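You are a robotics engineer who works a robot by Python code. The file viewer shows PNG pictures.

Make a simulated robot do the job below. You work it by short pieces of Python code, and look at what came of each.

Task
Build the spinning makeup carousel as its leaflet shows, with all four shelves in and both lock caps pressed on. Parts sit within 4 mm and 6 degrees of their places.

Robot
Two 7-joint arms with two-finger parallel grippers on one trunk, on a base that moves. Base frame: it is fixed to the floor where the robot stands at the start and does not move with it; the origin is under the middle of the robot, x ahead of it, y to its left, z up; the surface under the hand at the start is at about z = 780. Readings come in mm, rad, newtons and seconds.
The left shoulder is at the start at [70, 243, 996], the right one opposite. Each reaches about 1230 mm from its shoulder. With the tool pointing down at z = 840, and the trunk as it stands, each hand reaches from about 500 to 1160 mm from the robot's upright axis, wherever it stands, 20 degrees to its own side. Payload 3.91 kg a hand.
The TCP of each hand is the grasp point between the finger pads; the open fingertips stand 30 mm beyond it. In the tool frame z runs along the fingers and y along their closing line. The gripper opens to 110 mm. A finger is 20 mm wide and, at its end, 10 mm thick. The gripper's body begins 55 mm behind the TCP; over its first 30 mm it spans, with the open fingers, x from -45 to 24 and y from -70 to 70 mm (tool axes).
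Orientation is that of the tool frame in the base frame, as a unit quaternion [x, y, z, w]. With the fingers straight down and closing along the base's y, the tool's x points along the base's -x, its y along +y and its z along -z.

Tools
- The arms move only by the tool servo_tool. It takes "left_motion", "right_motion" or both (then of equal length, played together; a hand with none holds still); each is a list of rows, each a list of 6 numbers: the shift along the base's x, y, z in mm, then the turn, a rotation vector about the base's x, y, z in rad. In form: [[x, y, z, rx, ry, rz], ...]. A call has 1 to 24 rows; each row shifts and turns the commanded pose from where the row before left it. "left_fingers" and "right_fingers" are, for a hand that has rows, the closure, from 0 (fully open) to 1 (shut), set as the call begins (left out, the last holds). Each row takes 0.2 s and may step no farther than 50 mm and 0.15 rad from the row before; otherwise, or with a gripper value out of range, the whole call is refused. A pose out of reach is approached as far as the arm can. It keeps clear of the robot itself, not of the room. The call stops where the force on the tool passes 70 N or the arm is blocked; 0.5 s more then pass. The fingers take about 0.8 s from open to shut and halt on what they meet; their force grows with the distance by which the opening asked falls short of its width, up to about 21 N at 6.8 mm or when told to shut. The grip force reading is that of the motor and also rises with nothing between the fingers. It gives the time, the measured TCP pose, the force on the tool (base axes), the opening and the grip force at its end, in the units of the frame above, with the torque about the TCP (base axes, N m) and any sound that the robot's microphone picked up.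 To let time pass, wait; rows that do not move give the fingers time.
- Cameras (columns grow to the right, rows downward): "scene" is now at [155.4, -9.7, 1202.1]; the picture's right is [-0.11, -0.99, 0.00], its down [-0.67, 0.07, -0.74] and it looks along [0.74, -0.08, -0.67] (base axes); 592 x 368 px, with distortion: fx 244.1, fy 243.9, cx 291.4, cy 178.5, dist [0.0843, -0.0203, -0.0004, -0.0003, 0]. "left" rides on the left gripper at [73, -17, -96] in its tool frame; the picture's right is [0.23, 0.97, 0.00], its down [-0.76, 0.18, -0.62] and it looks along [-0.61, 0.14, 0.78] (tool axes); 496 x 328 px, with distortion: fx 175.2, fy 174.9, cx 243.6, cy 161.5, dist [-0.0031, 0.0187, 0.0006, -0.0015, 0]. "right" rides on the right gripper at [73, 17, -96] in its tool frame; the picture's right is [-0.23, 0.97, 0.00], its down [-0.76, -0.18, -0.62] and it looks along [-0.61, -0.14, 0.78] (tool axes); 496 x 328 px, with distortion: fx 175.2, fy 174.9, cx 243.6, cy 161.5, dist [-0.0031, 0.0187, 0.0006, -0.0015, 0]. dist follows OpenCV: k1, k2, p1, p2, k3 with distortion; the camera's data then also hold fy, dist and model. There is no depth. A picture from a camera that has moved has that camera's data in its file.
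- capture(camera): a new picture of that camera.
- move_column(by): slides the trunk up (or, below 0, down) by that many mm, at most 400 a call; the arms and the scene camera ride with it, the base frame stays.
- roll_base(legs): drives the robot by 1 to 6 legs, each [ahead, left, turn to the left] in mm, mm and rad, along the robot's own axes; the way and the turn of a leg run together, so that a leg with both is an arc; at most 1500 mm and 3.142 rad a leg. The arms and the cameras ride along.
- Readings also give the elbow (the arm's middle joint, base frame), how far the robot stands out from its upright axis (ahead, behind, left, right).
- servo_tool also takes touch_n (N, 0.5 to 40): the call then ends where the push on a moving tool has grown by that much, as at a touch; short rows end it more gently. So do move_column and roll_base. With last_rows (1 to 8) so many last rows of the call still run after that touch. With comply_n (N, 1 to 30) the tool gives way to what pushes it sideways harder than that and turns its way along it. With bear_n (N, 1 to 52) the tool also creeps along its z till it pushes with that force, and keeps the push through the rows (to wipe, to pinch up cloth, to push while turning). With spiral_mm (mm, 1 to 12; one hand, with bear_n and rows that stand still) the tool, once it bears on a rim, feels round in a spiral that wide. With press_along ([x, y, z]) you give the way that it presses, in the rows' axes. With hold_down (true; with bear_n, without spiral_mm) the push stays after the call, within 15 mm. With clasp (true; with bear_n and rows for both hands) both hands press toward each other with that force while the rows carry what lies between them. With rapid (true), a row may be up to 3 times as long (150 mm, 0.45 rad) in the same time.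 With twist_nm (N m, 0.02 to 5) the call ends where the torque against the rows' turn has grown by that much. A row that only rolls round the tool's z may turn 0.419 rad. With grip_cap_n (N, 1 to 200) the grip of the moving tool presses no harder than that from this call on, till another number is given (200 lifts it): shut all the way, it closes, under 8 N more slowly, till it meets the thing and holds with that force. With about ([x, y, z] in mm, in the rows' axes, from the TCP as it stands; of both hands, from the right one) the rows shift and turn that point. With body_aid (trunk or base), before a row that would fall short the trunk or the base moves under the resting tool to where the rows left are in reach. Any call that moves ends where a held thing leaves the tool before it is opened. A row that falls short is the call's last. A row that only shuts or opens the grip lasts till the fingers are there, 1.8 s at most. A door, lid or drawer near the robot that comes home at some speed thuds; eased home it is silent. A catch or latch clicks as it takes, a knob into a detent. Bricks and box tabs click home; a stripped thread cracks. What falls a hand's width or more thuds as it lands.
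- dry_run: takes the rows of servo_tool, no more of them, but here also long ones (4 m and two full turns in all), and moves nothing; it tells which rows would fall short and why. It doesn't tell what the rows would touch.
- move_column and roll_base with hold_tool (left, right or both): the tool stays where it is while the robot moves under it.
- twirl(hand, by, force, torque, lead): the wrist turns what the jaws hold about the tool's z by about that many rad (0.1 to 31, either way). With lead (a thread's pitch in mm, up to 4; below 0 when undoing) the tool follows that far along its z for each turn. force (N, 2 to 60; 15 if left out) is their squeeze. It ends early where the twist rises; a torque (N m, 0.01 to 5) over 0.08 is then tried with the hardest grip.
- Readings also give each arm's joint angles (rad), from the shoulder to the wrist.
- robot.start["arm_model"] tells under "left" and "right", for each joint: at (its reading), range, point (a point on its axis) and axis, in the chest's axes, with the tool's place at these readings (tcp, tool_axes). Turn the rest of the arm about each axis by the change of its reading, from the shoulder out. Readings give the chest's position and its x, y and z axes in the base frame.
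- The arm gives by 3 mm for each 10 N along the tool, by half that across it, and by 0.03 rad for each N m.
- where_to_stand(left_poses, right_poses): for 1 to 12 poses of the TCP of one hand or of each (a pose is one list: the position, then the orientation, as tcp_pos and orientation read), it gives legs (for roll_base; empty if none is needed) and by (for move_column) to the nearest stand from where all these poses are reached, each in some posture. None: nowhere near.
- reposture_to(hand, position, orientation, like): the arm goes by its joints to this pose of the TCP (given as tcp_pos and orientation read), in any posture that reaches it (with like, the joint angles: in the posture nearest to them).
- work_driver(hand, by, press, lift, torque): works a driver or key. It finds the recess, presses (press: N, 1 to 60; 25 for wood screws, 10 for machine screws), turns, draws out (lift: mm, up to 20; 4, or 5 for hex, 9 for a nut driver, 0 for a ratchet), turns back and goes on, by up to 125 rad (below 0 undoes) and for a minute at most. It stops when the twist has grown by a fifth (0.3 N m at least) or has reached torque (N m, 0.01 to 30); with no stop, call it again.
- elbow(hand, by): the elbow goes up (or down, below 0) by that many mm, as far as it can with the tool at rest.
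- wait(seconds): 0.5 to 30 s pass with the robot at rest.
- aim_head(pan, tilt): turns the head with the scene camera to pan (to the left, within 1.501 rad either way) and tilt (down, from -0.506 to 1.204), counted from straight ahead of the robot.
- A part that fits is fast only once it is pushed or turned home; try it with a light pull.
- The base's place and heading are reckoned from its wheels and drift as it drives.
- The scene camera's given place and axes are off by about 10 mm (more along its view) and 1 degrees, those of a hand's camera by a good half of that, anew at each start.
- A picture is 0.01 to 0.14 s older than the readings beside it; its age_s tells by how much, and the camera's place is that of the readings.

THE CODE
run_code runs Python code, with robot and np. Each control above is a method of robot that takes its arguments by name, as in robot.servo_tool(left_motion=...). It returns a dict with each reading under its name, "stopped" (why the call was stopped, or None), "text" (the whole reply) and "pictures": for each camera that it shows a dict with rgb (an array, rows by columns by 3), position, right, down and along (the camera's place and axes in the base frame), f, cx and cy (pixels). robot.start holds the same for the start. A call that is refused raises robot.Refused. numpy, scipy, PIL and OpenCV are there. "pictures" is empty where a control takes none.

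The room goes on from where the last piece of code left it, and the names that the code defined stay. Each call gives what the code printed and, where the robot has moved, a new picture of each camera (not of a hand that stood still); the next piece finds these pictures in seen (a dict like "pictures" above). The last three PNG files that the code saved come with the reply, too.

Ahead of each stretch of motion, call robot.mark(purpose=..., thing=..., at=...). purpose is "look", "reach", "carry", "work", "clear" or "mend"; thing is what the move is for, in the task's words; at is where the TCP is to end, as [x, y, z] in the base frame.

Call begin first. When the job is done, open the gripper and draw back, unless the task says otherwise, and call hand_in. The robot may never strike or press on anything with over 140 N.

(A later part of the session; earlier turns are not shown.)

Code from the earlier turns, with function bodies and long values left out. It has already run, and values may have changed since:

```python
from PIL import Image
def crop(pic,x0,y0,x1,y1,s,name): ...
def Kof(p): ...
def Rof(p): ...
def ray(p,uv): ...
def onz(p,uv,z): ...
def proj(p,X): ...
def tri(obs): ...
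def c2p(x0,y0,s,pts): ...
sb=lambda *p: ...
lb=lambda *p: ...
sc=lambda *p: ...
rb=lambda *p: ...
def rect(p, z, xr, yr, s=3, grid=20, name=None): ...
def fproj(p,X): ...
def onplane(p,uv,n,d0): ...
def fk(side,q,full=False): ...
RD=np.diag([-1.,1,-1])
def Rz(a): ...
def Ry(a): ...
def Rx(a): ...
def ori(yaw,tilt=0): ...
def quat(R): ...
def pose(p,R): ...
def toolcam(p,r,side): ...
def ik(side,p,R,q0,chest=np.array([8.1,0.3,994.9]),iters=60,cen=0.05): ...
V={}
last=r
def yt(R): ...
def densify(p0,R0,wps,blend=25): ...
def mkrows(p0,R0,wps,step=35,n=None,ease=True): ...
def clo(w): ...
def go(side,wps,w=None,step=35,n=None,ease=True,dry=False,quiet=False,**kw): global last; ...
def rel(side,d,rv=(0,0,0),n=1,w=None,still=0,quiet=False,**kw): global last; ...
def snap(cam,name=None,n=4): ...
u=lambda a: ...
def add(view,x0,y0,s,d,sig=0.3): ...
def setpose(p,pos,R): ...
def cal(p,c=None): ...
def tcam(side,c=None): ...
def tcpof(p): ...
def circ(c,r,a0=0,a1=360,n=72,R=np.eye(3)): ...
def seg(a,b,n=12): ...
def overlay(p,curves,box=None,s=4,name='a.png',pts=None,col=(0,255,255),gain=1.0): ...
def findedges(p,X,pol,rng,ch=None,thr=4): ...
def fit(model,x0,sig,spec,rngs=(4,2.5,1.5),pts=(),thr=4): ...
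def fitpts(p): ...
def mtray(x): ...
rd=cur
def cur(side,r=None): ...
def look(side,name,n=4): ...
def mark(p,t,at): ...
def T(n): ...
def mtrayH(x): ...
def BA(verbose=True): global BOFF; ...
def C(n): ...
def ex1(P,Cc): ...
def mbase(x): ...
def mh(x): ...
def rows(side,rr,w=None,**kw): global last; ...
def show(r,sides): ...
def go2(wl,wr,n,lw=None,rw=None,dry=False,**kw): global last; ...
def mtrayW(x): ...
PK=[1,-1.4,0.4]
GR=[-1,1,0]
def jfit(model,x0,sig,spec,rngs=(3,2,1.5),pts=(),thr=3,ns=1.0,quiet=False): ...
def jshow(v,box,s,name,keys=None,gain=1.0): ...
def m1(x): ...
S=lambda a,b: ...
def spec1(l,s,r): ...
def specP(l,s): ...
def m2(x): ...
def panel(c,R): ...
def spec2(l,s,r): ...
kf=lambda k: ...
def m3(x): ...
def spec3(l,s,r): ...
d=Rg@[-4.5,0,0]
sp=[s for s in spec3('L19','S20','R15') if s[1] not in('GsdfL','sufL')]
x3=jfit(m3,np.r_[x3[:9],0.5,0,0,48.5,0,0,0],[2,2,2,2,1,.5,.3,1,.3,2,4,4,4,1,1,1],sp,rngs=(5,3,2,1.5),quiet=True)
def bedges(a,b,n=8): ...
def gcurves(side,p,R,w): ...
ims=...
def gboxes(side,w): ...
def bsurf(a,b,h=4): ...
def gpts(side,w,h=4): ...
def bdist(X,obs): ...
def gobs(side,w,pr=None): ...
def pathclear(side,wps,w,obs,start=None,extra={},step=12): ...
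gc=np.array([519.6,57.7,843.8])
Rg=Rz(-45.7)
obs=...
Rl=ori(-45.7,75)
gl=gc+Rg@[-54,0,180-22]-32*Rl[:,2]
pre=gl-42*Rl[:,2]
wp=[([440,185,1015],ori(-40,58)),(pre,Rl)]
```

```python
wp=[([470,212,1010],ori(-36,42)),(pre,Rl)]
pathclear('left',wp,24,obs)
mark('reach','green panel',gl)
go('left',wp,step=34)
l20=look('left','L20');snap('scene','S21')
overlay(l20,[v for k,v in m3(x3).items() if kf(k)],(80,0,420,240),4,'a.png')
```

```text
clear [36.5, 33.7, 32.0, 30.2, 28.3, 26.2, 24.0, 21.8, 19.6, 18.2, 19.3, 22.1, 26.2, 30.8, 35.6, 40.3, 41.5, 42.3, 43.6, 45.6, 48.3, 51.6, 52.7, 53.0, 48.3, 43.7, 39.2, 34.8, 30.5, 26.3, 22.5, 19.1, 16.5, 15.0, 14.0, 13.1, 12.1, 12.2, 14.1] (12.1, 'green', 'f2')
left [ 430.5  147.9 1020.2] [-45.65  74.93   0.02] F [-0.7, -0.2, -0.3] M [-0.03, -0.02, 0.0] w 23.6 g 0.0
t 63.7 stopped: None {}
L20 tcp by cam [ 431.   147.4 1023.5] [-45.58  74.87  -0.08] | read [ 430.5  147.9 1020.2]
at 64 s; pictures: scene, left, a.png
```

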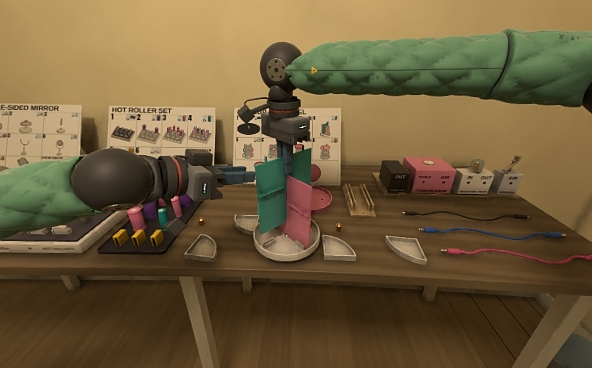

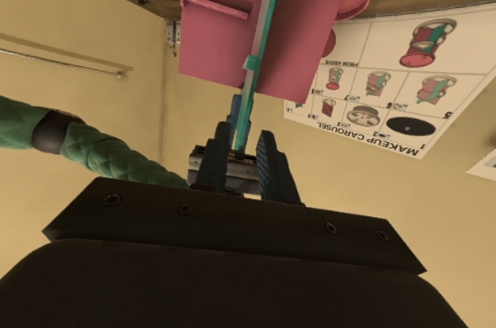

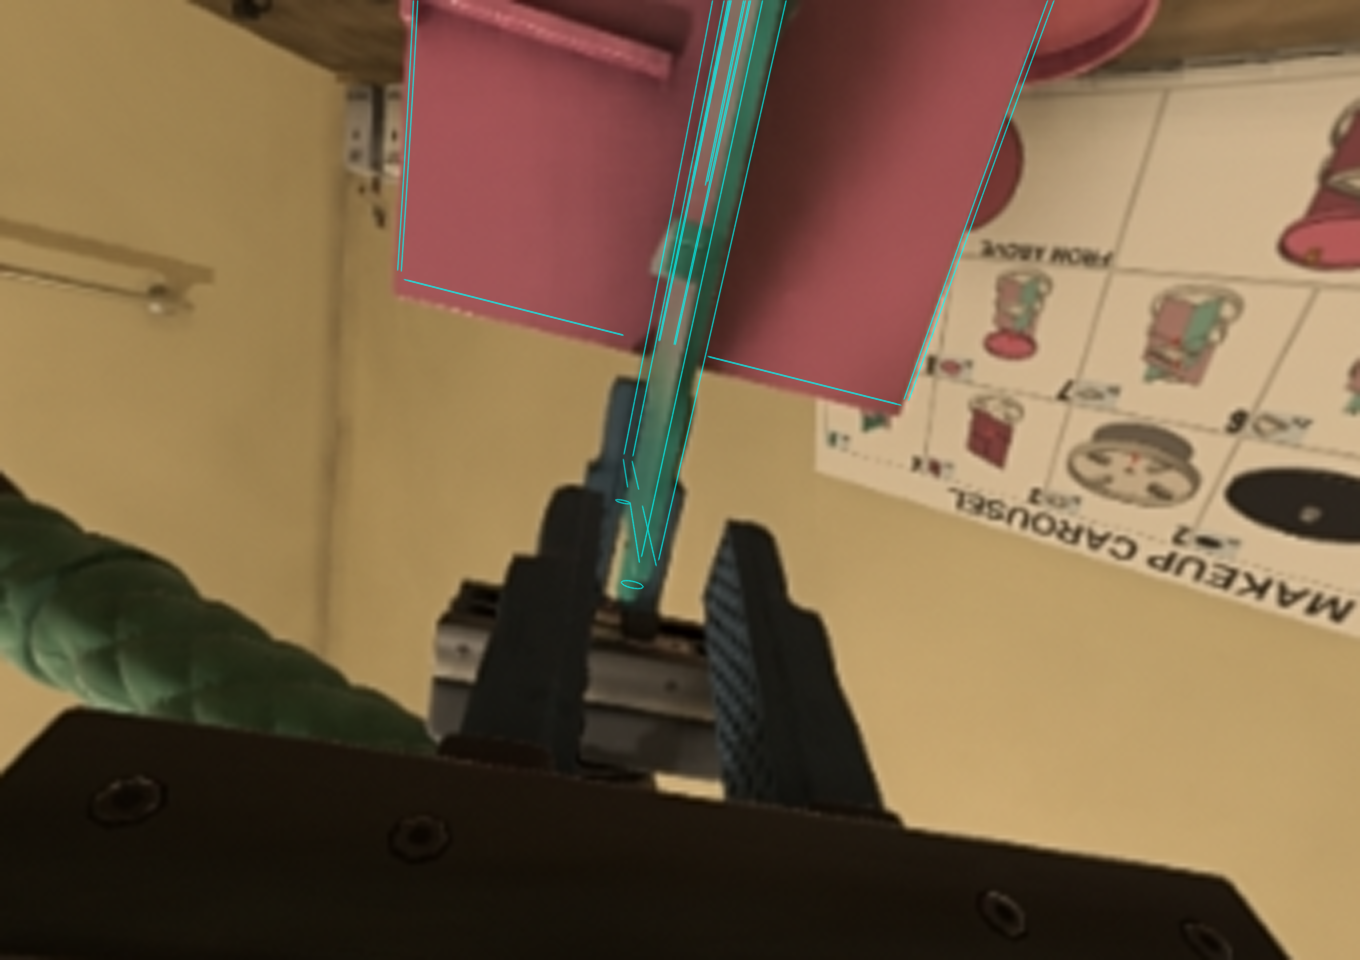

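```python
go('left',[(gl+[0,0,1.5],Rl)],step=15)
l21=look('left','L21');r16=look('right','R16');snap('scene','S22')
t=T('L21')
p,R=cur('left');Rh=R@RD
M={k:(v-p)@Rh for k,v in m3(x3).items() if k in('GenL','GenR','GtnR','Gpegn')}
print(M['GenL'][[0,20,-1]],M['GenR'][[0,20,-1]])
overlay(t,M.values(),(190,0,320,210),6,'a.png',gain=1.5);crop(V['R16'],150,0,310,150,8,'b.png')
```

```text
left [ 461.   118.4 1007.9] [-46.08  74.89   0.16] F [-0.1, -0.6, -1.1] M [-0.01, 0.01, 0.0] w 23.6 g 0.0
t 64.9 stopped: None {}
L21 tcp by cam [ 460.2  119.  1010.1] [-46.07  74.97   0.44] | read [ 461.   118.4 1007.9]
R16 tcp by cam [ 521.1   58.4 1015.2] [-45.77   0.19   0.13] | read [ 519.1   56.8 1015.8]
[[-158.09     0.98   -45.925]
 [ -71.008    1.458  -22.202]
 [  11.72     1.912    0.334]] [[-158.07    -3.02   -45.916]
 [ -70.988   -2.542  -22.193]
 [  11.739   -2.088    0.343]]
at 65 s; pictures: scene, left, a.png, b.png
```

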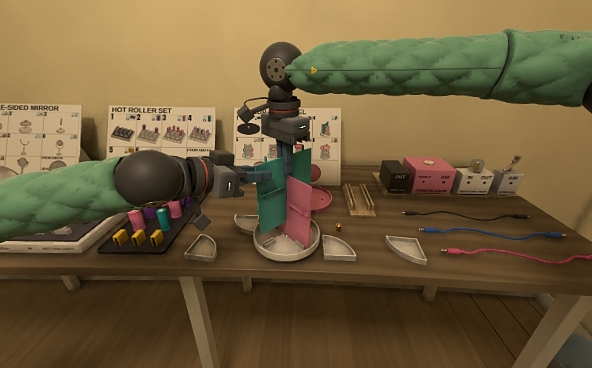

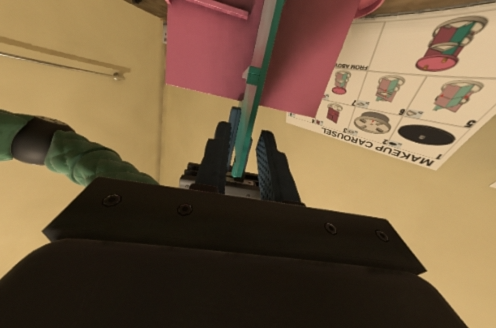

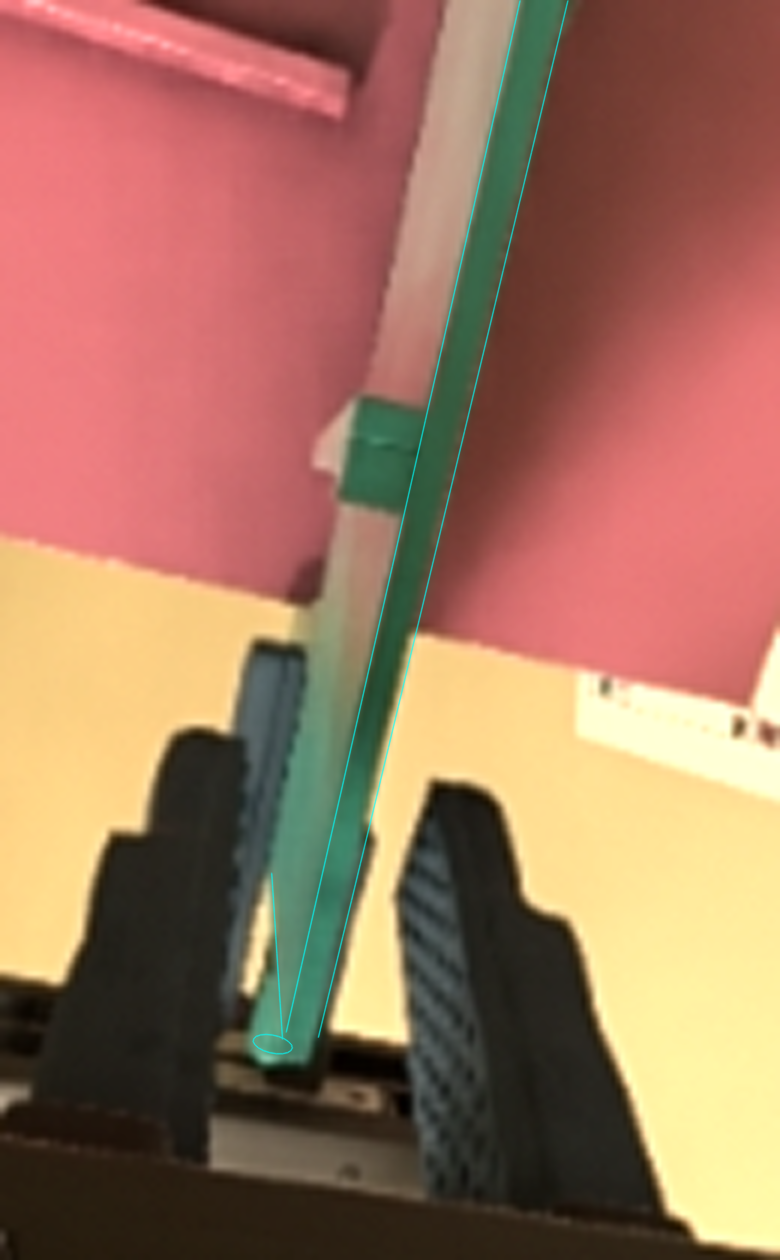

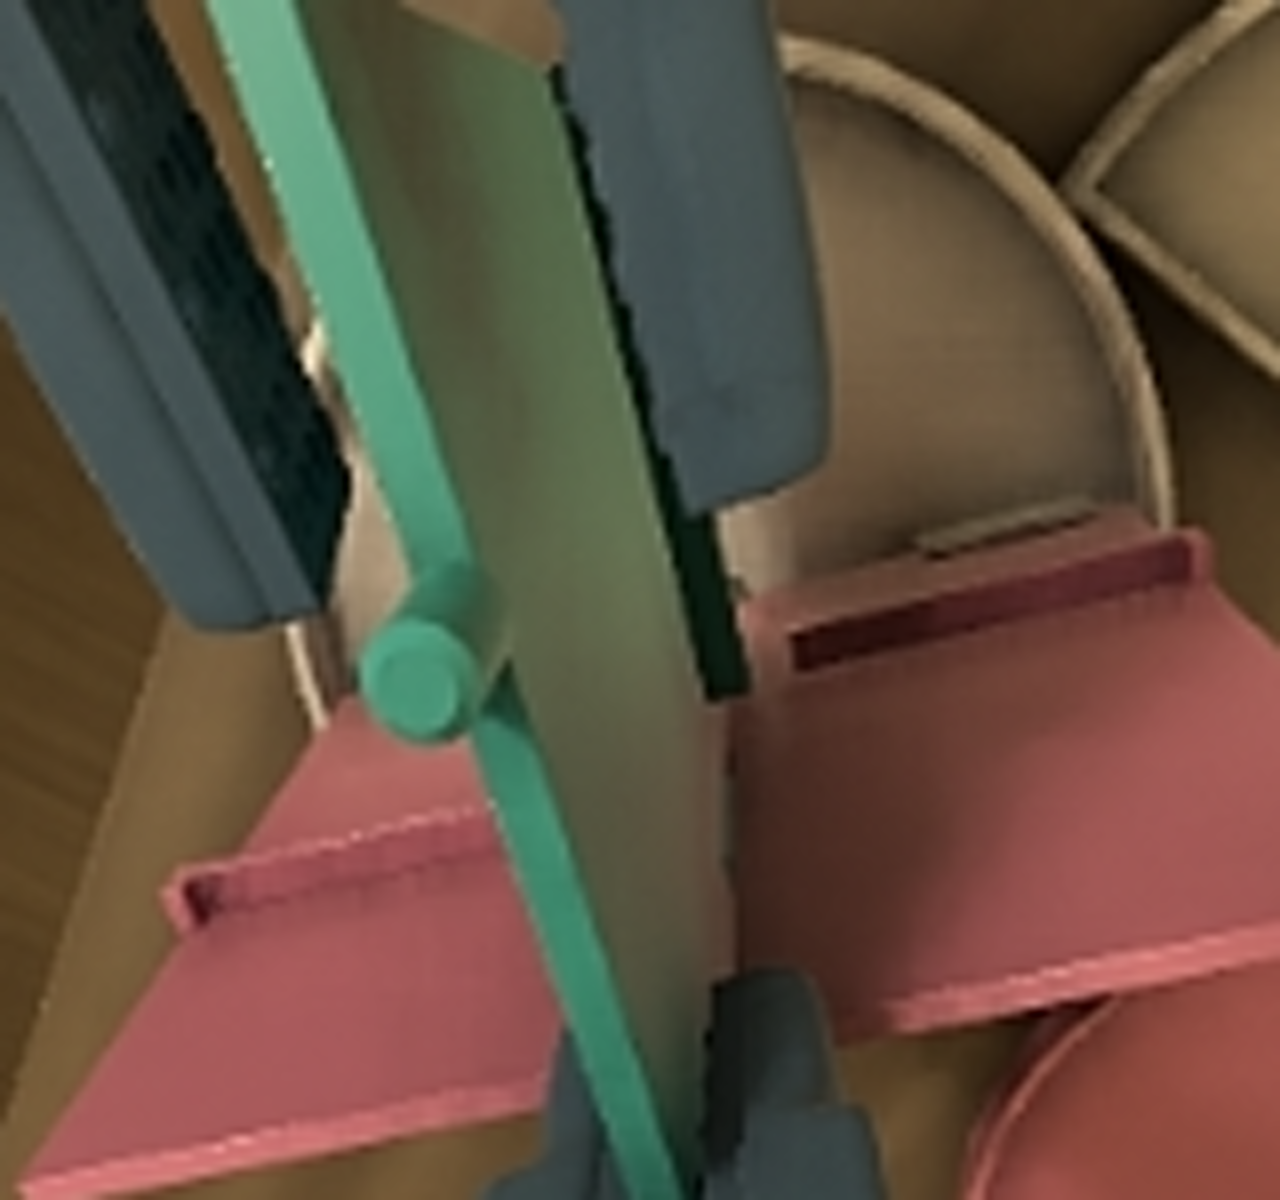

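```python
rel('left',[0,0,0],w=0,still=2);show(last,['right'])
if last['left_grip_force']>15 and last['left_gripper_width']>3 and np.linalg.norm(last['left_force'])<6:
    mark('clear','green panel',cur('right')[0])
    rel('right',[0,0,0],w=22);show(last,['left'])
l22=look('left','L22');r17=look('right','R17');snap('scene','S23')
def spec4(l,s,r):
    return [(l,'GenL',0,PK,S(10,28)),(l,'tnL',0,PK),(l,'tfL',0,PK,S(2,20)),(l,'enL',0,PK,S(28,40)),(l,'efL',0,PK,S(22,40)),
    (s,'m','r',None,S(22,80)),(s,'g1a','r'),(s,'g1b','r'),(s,'enR',0,PK,S(6,30)),(s,'tnR',0,PK),
    (s,'GenL',0,GR,S(3,30)),(s,'GefR',0,GR,S(25,40)),(s,'GtnL',0,GR),(s,'GtfL',0,GR,S(6,20)),(s,'GbnR',0,GR),
    (r,'o',-1,None,S(16,36)),(r,'o',-1,None,S(57,63)),(r,'tfR',0,PK,S(2,20)),(r,'tnR',0,PK,S(0,14)),(r,'enL',0,PK,S(28,40)),(r,'efL',0,PK,S(20,40)),(r,'GtnR',0,GR,S(0,16)),(r,'GtnL',0,None,S(0,16))]
x3=jfit(m3,x3,[1,1,1,2,1,.5,.3,1,.3,2,4,4,4,1,1,1],spec4('L22','S23','R17'),rngs=(4,2,1.5),quiet=True)
jshow('R17',(140,0,350,170),6,'a.png',kf)
```

```text
left [ 461.1  118.3 1008.1] [-45.54  75.03  -0.2 ] F [-0.2, -1.5, 0.9] M [-0.01, -0.03, -0.03] w 3.8 g 20.9
t 66.1 stopped: None {'left_mean force': [-0.23, -0.35, 0.51], 'right_mean force': [0.34, 0.77, -1.67]}
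right [ 519.2   56.8 1015.5] [-45.65   0.36   0.03] F [0.2, 0.9, -1.4] M [0.01, 0.02, -0.06] w 3.9 g 21.2
t 66.1 stopped: None {'left_mean force': [-0.23, -0.35, 0.51], 'right_mean force': [0.34, 0.77, -1.67]}
right [ 519.5   58.1 1016. ] [-45.64   0.41  -0.08] F [-0.5, 0.7, -0.5] M [0.01, 0.0, -0.01] w 22.1 g 0.0
t 66.6 stopped: None {'left_mean force': [-0.16, -0.35, 0.6], 'right_mean force': [0.18, 0.46, -0.86]}
left [ 461.3  118.4 1007.4] [-45.31  74.7   -0.35] F [0.2, 0.4, -0.1] M [0.1, 0.07, -0.03] w 3.8 g 21.0
t 66.6 stopped: None {'left_mean force': [-0.16, -0.35, 0.6], 'right_mean force': [0.18, 0.46, -0.86]}
L22 tcp by cam [ 460.5  117.6 1010.1] [-45.73  74.7    0.05] | read [ 461.3  118.4 1007.4]
R17 tcp by cam [ 521.1   56.9 1014. ] [-45.69   0.17   0.02] | read [ 519.5   58.1 1016. ]
fit [520.57  57.97 796.06  44.28  -0.79   0.32   0.64  -0.04  -0.13   0.44  -0.82  -0.62  46.82   0.06   0.49   0.15] 
 sd [0.6  0.62 0.58 0.41 0.36 0.4  0.28 0.42 0.12 0.18 0.6  0.53 0.48 0.42 0.23 0.16]
at 67 s; pictures: scene, right, left, a.png
```

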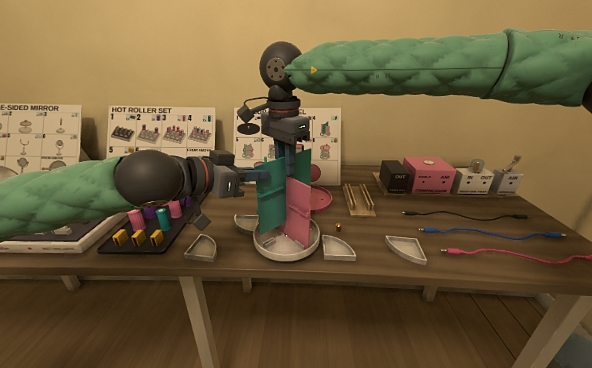

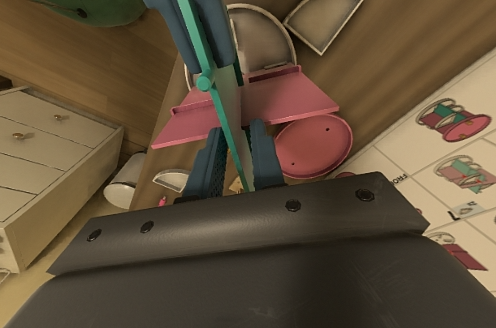

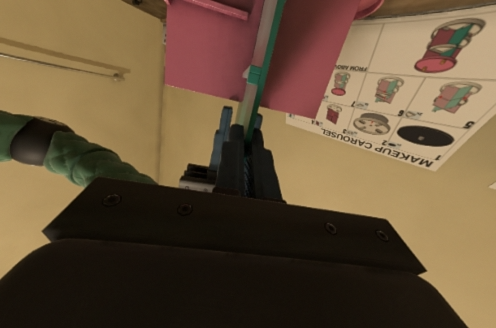

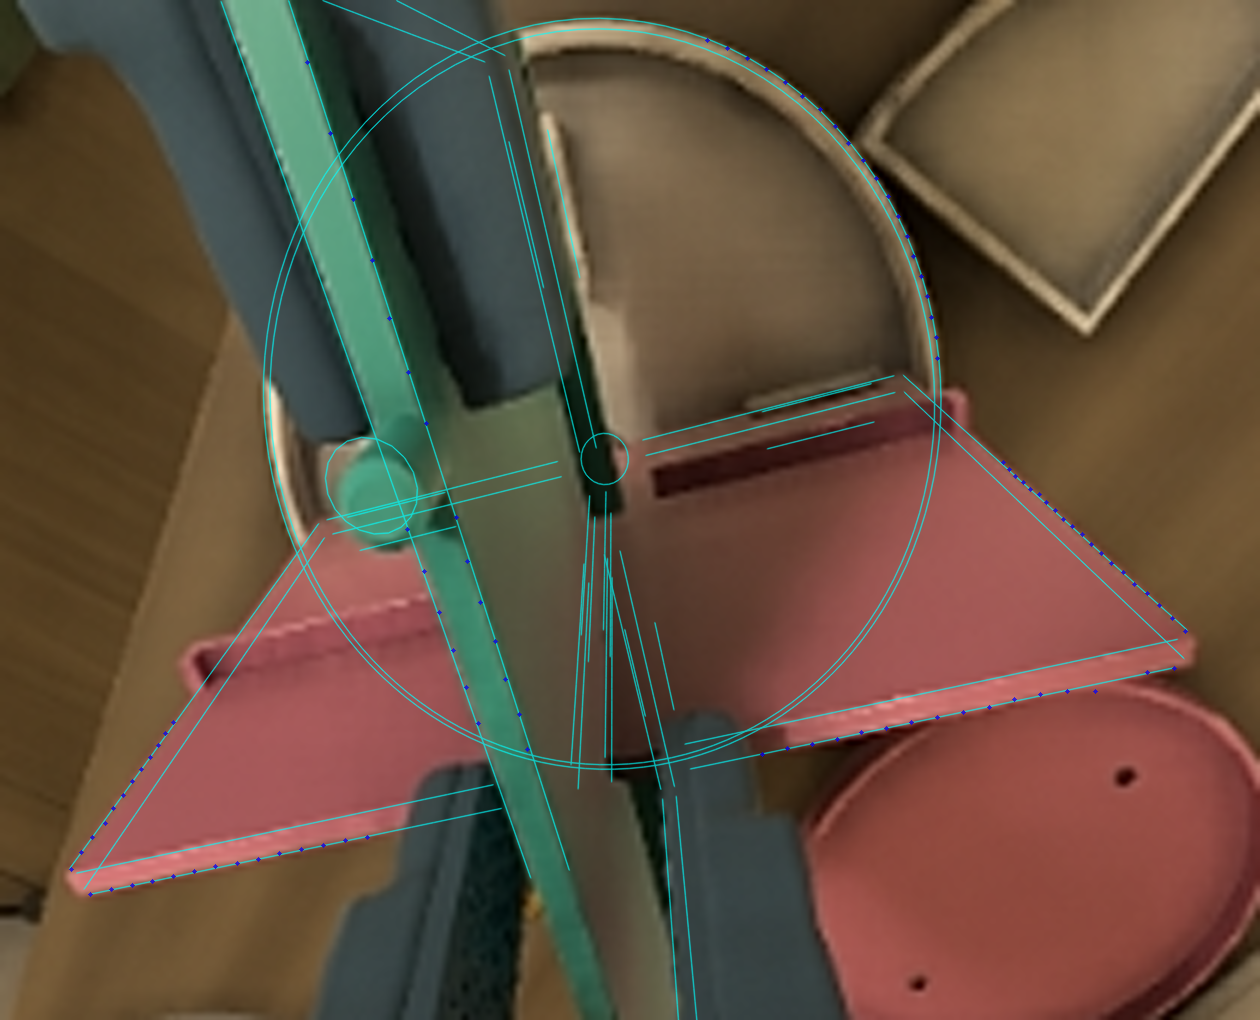

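```python
mark('carry','green panel',cur('left')[0]-[0,0,47])
d=Rg@[0.4,0.6,0]
rows('left',[d+[0,0,-4]]+[[0,0,-4.8]]*6+[[0,0,-2]]*8,touch_n=4)
l23=look('left','L23');r18=look('right','R18');snap('scene','S24')
x3[12]-=1007.4-rd('left')[0][2];print(x3[12])
x3=jfit(m3,x3,[1,1,1,2,1,.5,.3,1,.3,2,4,4,4,1,1,1],spec4('L23','S24','R18'),rngs=(4,2,1.5),quiet=True)
jshow('R18',(140,0,350,190),6,'a.png',kf);crop(V['S24'],240,150,330,270,9,'b.png');crop(V['L23'],140,0,360,200,5,'c.png')
```

```text
left [461.5 119.3 961.2] [-45.61  75.04  -0.28] F [-0.3, 0.7, 2.3] M [-0.02, -0.04, -0.03] w 3.8 g 21.1
t 70.4 stopped: stopped in row 15 (left hand): the force on the tool changed by as much as was asked; the commanded pose now lies on the row's line, as far along as the tool got {}
L23 tcp by cam [461.4 119.3 962.5] [-45.72  75.12  -0.03] | read [461.5 119.3 961.2]
R18 tcp by cam [ 521.2   56.8 1013.8] [-45.69   0.17   0.  ] | read [ 519.5   58.  1015.7]
0.6181273614273479
fit [520.86  57.89 795.78  44.77  -0.56   0.39   0.76  -0.71   0.04   0.23  -0.67   0.23   0.94  -0.64   0.4    0.18] 
 sd [0.59 0.61 0.58 0.42 0.32 0.38 0.27 0.43 0.12 0.18 0.62 0.56 0.48 0.44 0.26 0.17]
at 70 s; pictures: scene, left, a.png, b.png, c.png
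```

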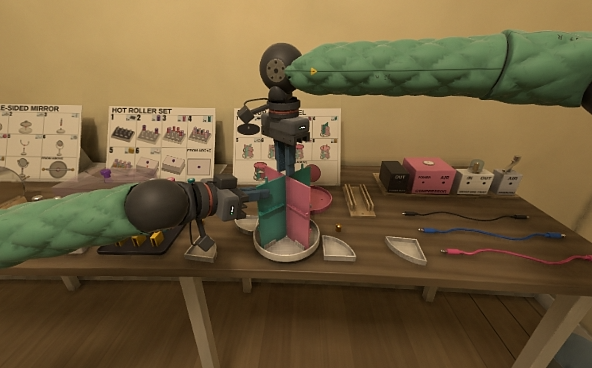

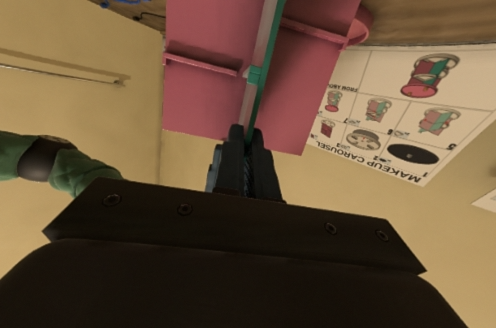

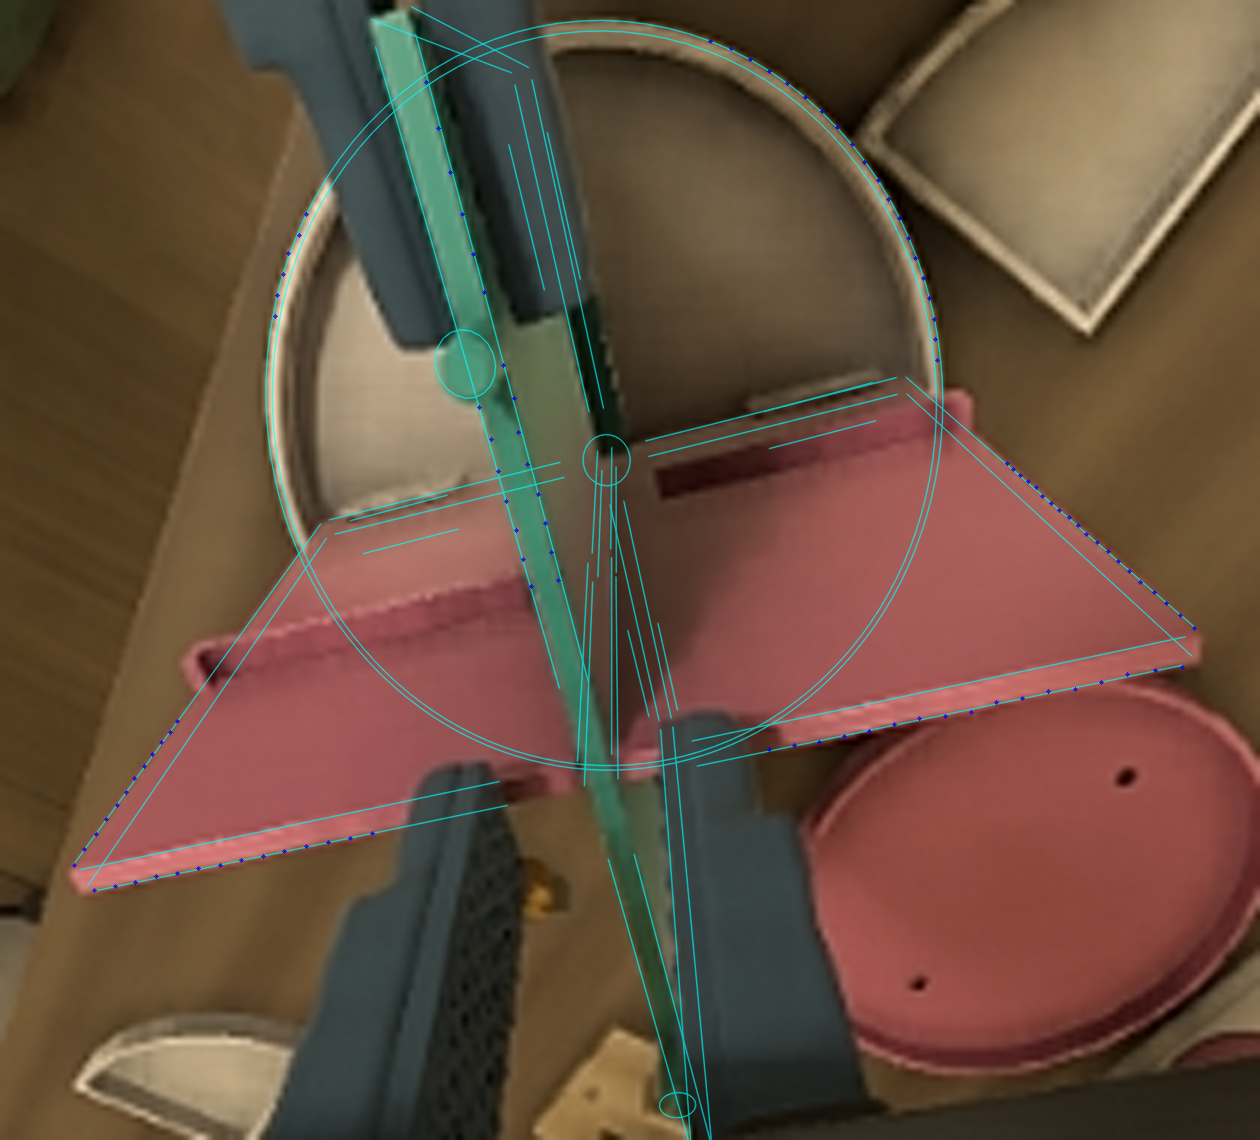

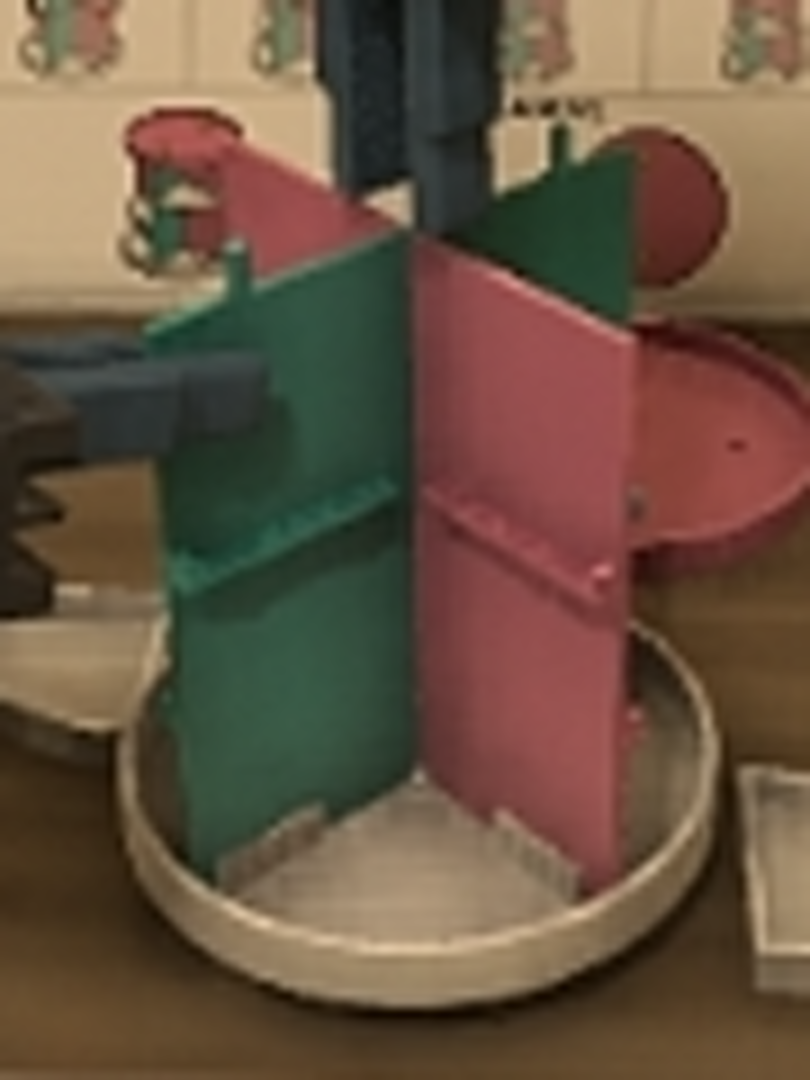

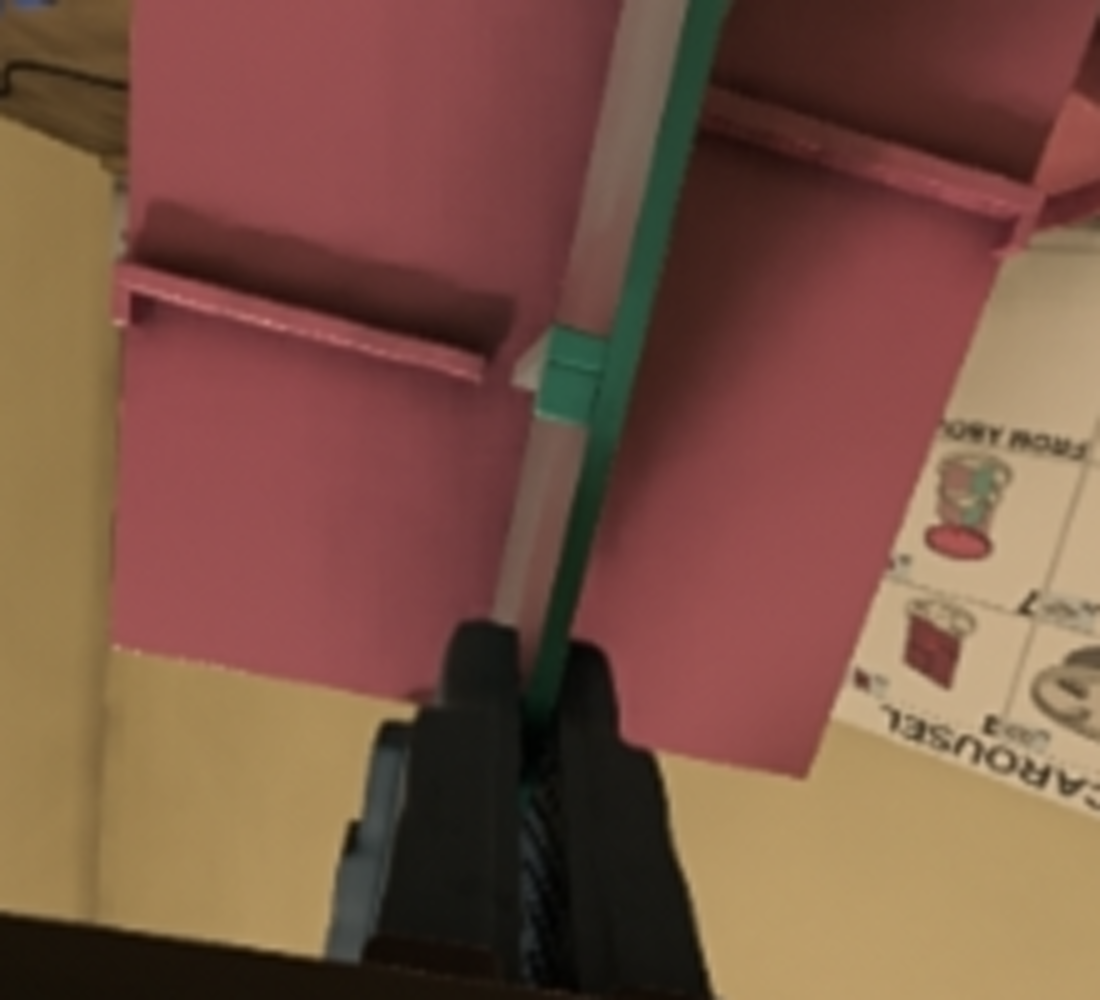

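```python
Q=jfit.Q;Rp=Rz(x3[3]+x3[7]);cp=np.array(x3[:3])+Rz(x3[3])@x3[4:7]
def onpink(v,uv,yo): 
    n=Rp[:,1];return (onplane(Q[v],uv,n,n@cp+yo)-cp)@Rp
for k,a,yo in [('hi ledge front bottom out',(119,264),8),('lip top out',(113,323),8),('lip top in',(128,326),8),('lip foot',(131,287),8),('ledge top inner end',(480,380),8),('ledge bot inner end',(484,360),8),('corner',(111,647),2),('corner2',(806,778),2),('lo bot out',(1041,187),8),('lo lip top out',(1019,256),8),('lo lip foot',(1018,224),8),('lo ledge top',(760,160),8)]:
    print(k,onpink('L23',c2p(140,0,5,a),yo).round(1))
for k,a,z in [('hi lip',(181,660),119),('hi lip',(193,642),114),('hi ledge',(480,583),114),('lo',(658,471),64),('lo',(662,498),64),('lo lip',(972,393),69),('lo lip in',(953,400),64)]:
    print(k,((onz(Q['R18'],c2p(140,0,6,a),cp[2]+z)-cp)@Rp).round(1))
Image.fromarray(np.hstack([rect(C('L11'),791.5,(530,625),(135,232),7,10),rect(C('R7'),791.5,(530,625),(135,232),7,10)])).save('a.png')
crop(V['L7'],190,0,350,70,8,'b.png')
```

```text
hi ledge front bottom out [-80.6   8.  107.6]
lip top out [-81.4   8.  117.2]
lip top in [-78.7   8.  117.1]
lip foot [-78.5   8.  110.7]
ledge top inner end [-14.    8.  111.3]
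ledge bot inner end [-13.9   8.  107.7]
corner [-81.5   2.  180.1]
corner2 [ 81.8   2.  179.4]
lo bot out [80.8  8.  57.4]
lo lip top out [81.7  8.  68.1]
lo lip foot [79.2  8.  63.6]
lo ledge top [28.1  8.  65.4]
hi lip [-80.2   9.4 119. ]
hi lip [-78.8  10.7 114. ]
hi ledge [-21.    9.1 114. ]
lo [14.9  8.9 64. ]
lo [14.7  3.2 64. ]
lo lip [81.8 10.1 69. ]
lo lip in [79.1  8.5 64. ]
at 70 s; pictures: a.png, b.png
```

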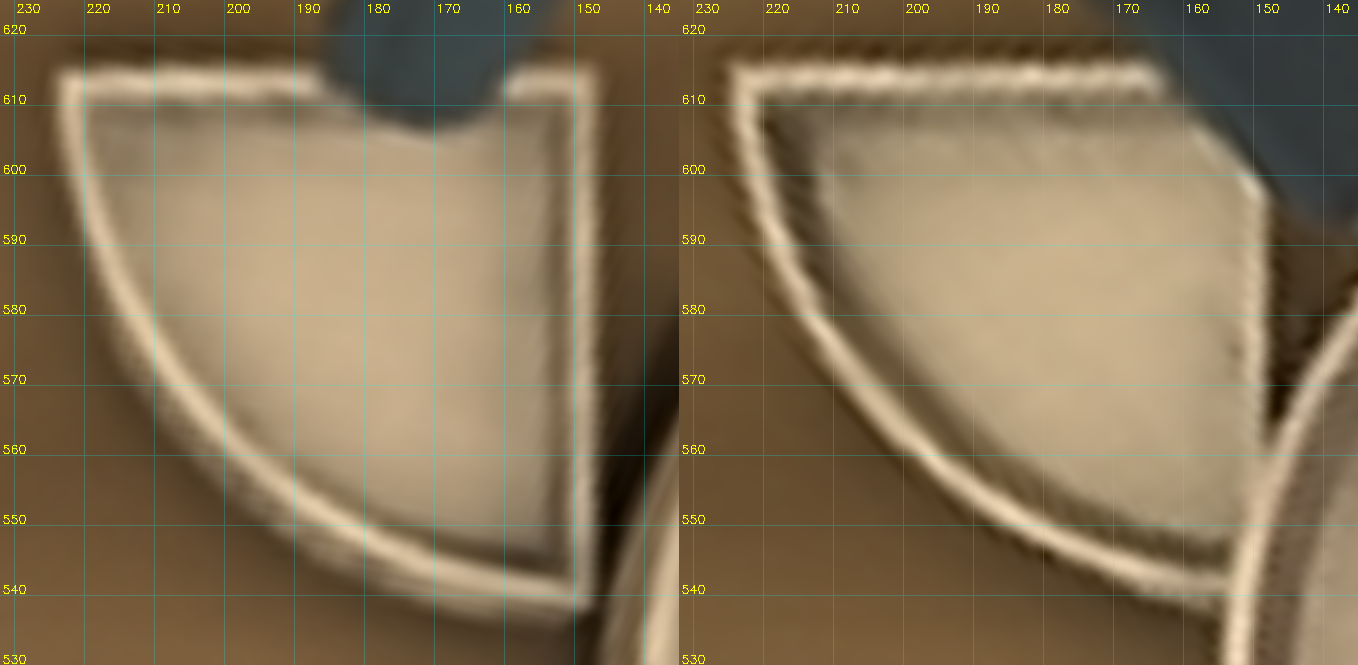

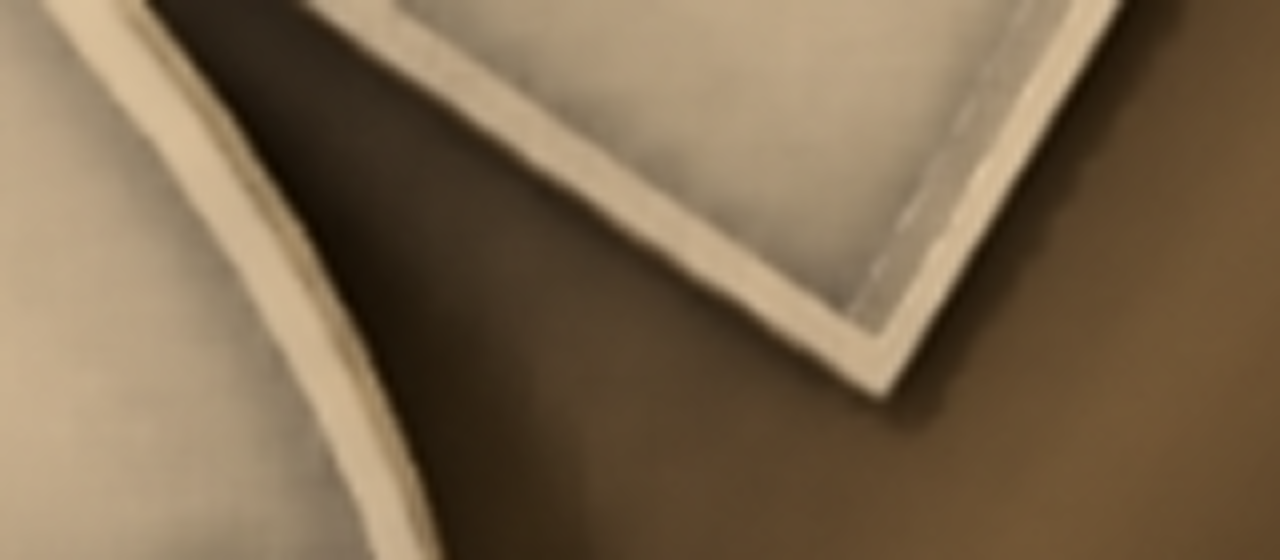

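```python
def carobs(c,yaw):
    c=np.array(c,float);o={}
    for k in range(4):
        R=Rz(yaw+90*k);o['pan%d'%k]=(c,R,(0,-2,0),(82,2,180))
        zl,zr=(62,112) if k%2==0 else (112,62)
        o['lL%d'%k]=(c,R,(14,2,zl-4),(82,8,zl));o['lR%d'%k]=(c,R,(14,-8,zr-4),(82,-2,zr))
        o['pL%d'%k]=(c,R,(79,2,zl),(82,8,zl+6));o['pR%d'%k]=(c,R,(79,-8,zr),(82,-2,zr+6))
        if k%2:o['peg%d'%k]=(c,R,(52,-3,180),(58,3,194))
    for k in range(6):o['tray%d'%k]=(c,Rz(30*k),(-88,-23,-4),(88,23,14))
    return o
CC=np.array([520.6,58.2,795.8]);CY=44.2;obs=carobs(CC,CY)
gB=np.array([562.9,199.6,816]);gC=np.array([507.4,-89.9,816])
pl,Rl=cur('left');pr=cur('right')[0]
wl=[(pl-48*Rl[:,2],None),([480,235,940],ori(-85,35)),(gB+[0,6,70],ori(-135)),(gB+[0,0,42],None)]
wr=[(pr+[0,0,22],None),(gC+[-3,-12,220],ori(-125)),(gC+[-2,-8,160],ori(-135.3)),(gC+[0,0,42],None)]
pathclear('left',wl+[(gB,None)],22,obs,step=20);pathclear('right',wr+[(gC,None)],22,obs,step=20)
go2(wl,wr,20,dry=True)
def placepose(c,ang,zl,alpha,outy,du=0,dz=0):
    # shelf frame: x outward along bisector, origin at axis on shelf's underside; pivot at corners
    Rs=Rz(ang)@Ry(alpha);o=np.array(c)+Rz(ang)@[57+du,0,zl+dz]-Rs@[57,0,0]
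    return o+Rs@[76.8,0,36],Rs@Rz(-90*outy)@RD
for al in(5,7,8,9):
  for side,ang,oy in(('left',CY+45,-1),('right',CY-135,1)):
    p,R=placepose(CC,ang,62,al,oy);print(al,side,p.round(1),yt(R),{k:bdist(X@R.T+p,obs)[0] for k,X in gpts(side,16,2).items()})
```

```text
clear [8.9, 8.9, 11.9, 18.2, 19.1, 21.1, 23.5, 26.5, 30.1, 34.0, 38.3, 43.0, 48.1, 53.5, 59.1, 65.0, 71.1, 77.3, 83.7, 88.4, 88.3, 88.5, 88.9, 89.6, 90.6, 91.8, 91.4, 85.0, 78.7, 72.7, 66.8, 61.1, 55.7, 50.5, 45.5, 40.3, 35.2, 30.8, 27.3, 24.4, 24.4] (8.9, 'pan1', 'F2')
clear [6.0, 25.5, 28.0, 28.0, 28.0, 23.9, 20.6, 20.2, 22.7, 25.1, 27.0, 29.8, 34.3, 39.4, 43.7, 46.7, 50.0, 53.6, 57.6, 62.0, 66.6, 71.4, 76.4, 81.7, 87.0, 89.1, 85.0, 79.5, 67.5, 54.0, 45.2, 35.3, 22.1, 19.3, 18.3, 18.3, 18.3] (6.0, 'pan0', 'f1')
every row is in reach
5 left [521.7 138.1 891.9] [179.2  -0.    5. ] {'f1': 27.0, 'f2': 45.1, 'F1': 30.1, 'F2': 51.6, 'rail': 2.7, 'body': 2.5, 'motor': 11.0, 'flange': 13.0, 'cam': 31.7, 'wrist': 45.7}
5 right [519.5 -21.7 891.9] [179.2  -0.   -5. ] {'f1': 45.1, 'f2': 27.0, 'F1': 51.6, 'F2': 30.1, 'rail': 2.7, 'body': 2.5, 'motor': 11.0, 'flange': 13.0, 'cam': 31.7, 'wrist': 45.7}
7 left [521.7 139.2 891.1] [179.2  -0.    7. ] {'f1': 27.1, 'f2': 45.1, 'F1': 30.9, 'F2': 51.6, 'rail': 5.0, 'body': 5.2, 'motor': 13.4, 'flange': 17.4, 'cam': 35.7, 'wrist': 46.9}
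7 right [519.5 -22.8 891.1] [179.2  -0.   -7. ] {'f1': 45.1, 'f2': 27.1, 'F1': 51.6, 'F2': 30.9, 'rail': 5.0, 'body': 5.2, 'motor': 13.4, 'flange': 17.4, 'cam': 35.7, 'wrist': 46.9}
8 left [521.7 139.8 890.7] [179.2  -0.    8. ] {'f1': 27.1, 'f2': 45.1, 'F1': 31.2, 'F2': 51.7, 'rail': 6.2, 'body': 6.6, 'motor': 14.6, 'flange': 19.6, 'cam': 37.7, 'wrist': 47.7}
8 right [519.5 -23.4 890.7] [179.2  -0.   -8. ] {'f1': 45.1, 'f2': 27.1, 'F1': 51.7, 'F2': 31.2, 'rail': 6.2, 'body': 6.6, 'motor': 14.6, 'flange': 19.6, 'cam': 37.7, 'wrist': 47.7}
9 left [521.7 140.4 890.3] [179.2  -0.    9. ] {'f1': 27.2, 'f2': 45.1, 'F1': 31.6, 'F2': 51.7, 'rail': 7.3, 'body': 8.0, 'motor': 15.8, 'flange': 21.8, 'cam': 39.7, 'wrist': 48.7}
9 right [519.5 -24.  890.3] [179.2  -0.   -9. ] {'f1': 45.1, 'f2': 27.2, 'F1': 51.7, 'F2': 31.6, 'rail': 7.3, 'body': 8.0, 'motor': 15.8, 'flange': 21.8, 'cam': 39.7, 'wrist': 48.7}
at 70 s; pictures: scene
```

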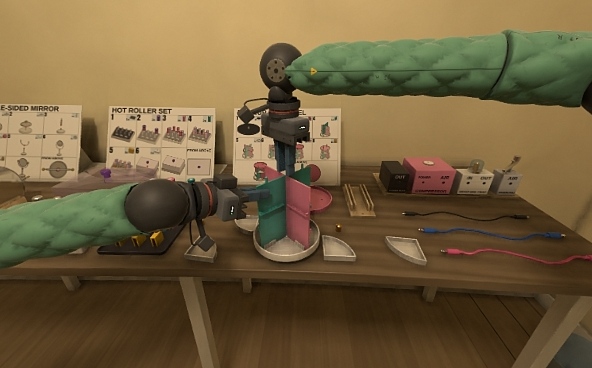

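```python
mark('clear','green panel',pl-48*Rl[:,2])
rel('left',[0,0,0],w=22)
mark('reach','two lower shelves',gB)
go2(wl,wr,22)
l24=look('left','L24');r19=look('right','R19');snap('scene','S25')
def shelf(o,R,g=2.6,Ro=78.2,th=2.6,h=12):
    # o: arc centre on underside; x along bisector
    Q=R@Rz(-45);f=lambda *a:np.array(o)+Q@np.array(a,float);d={}
    for nm,e in(('o',0),('i',th),('m',th/2)):
        a=g+e;r=Ro-e;L=np.sqrt(r*r-a*a);an=np.degrees(np.arcsin(a/r))
        d['a'+nm]=seg(f(a+2,a,h),f(L-2,a,h),24);d['c'+nm]=circ(f(0,0,h),r,an+1.5,90-an-1.5,40,Q);d['b'+nm]=seg(f(a,L-2,h),f(a,a+2,h),24)
    return d
SH={'B':[614.7+2.6,147.8-2.6,135],'C':[455.8-2.6,-37.8+2.6,-45.3],'A':[447.2-2.2,304.1+2.9,-53],'D':[528.5+2.3,-283.2-2.9,129]}
sh0=lambda k:shelf([SH[k][0],SH[k][1],779.5],Rz(SH[k][2]))
overlay(l24,[v for k,v in sh0('B').items() if k[1]!='m'],(100,0,496,220),3.6,'a.png');overlay(r19,[v for k,v in sh0('C').items() if k[1]!='m'],(0,0,396,220),3.6,'b.png')
```

```text
left [462.3 118.  961.5] [-45.29  75.07  -0.53] F [-0.2, -0.4, 0.0] M [-0.01, 0.07, -0.03] w 21.8 g 0.0
t 71.2 stopped: None {'left_mean force': [-0.62, 0.35, 0.83], 'right_mean force': [0.27, -0.04, 0.05]}
left [562.6 199.3 855.8] [-134.97    0.45    0.19] F [0.0, -0.2, 0.7] M [0.02, 0.03, 0.01] w 21.8 g 0.1
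right [506.8 -87.9 860.4] [-135.23    0.09    0.21] F [0.1, 0.6, 0.0] M [-0.01, 0.01, -0.01] w 22.1 g 0.1
t 76.7 stopped: None {}
L24 tcp by cam [560.  199.1 857.4] [-134.95    0.55    0.22] | read [562.6 199.3 855.8]
R19 tcp by cam [508.8 -88.2 861.6] [-135.23    0.09    0.28] | read [506.8 -87.9 860.4]
at 77 s; pictures: scene, right, left, a.png, b.png
```

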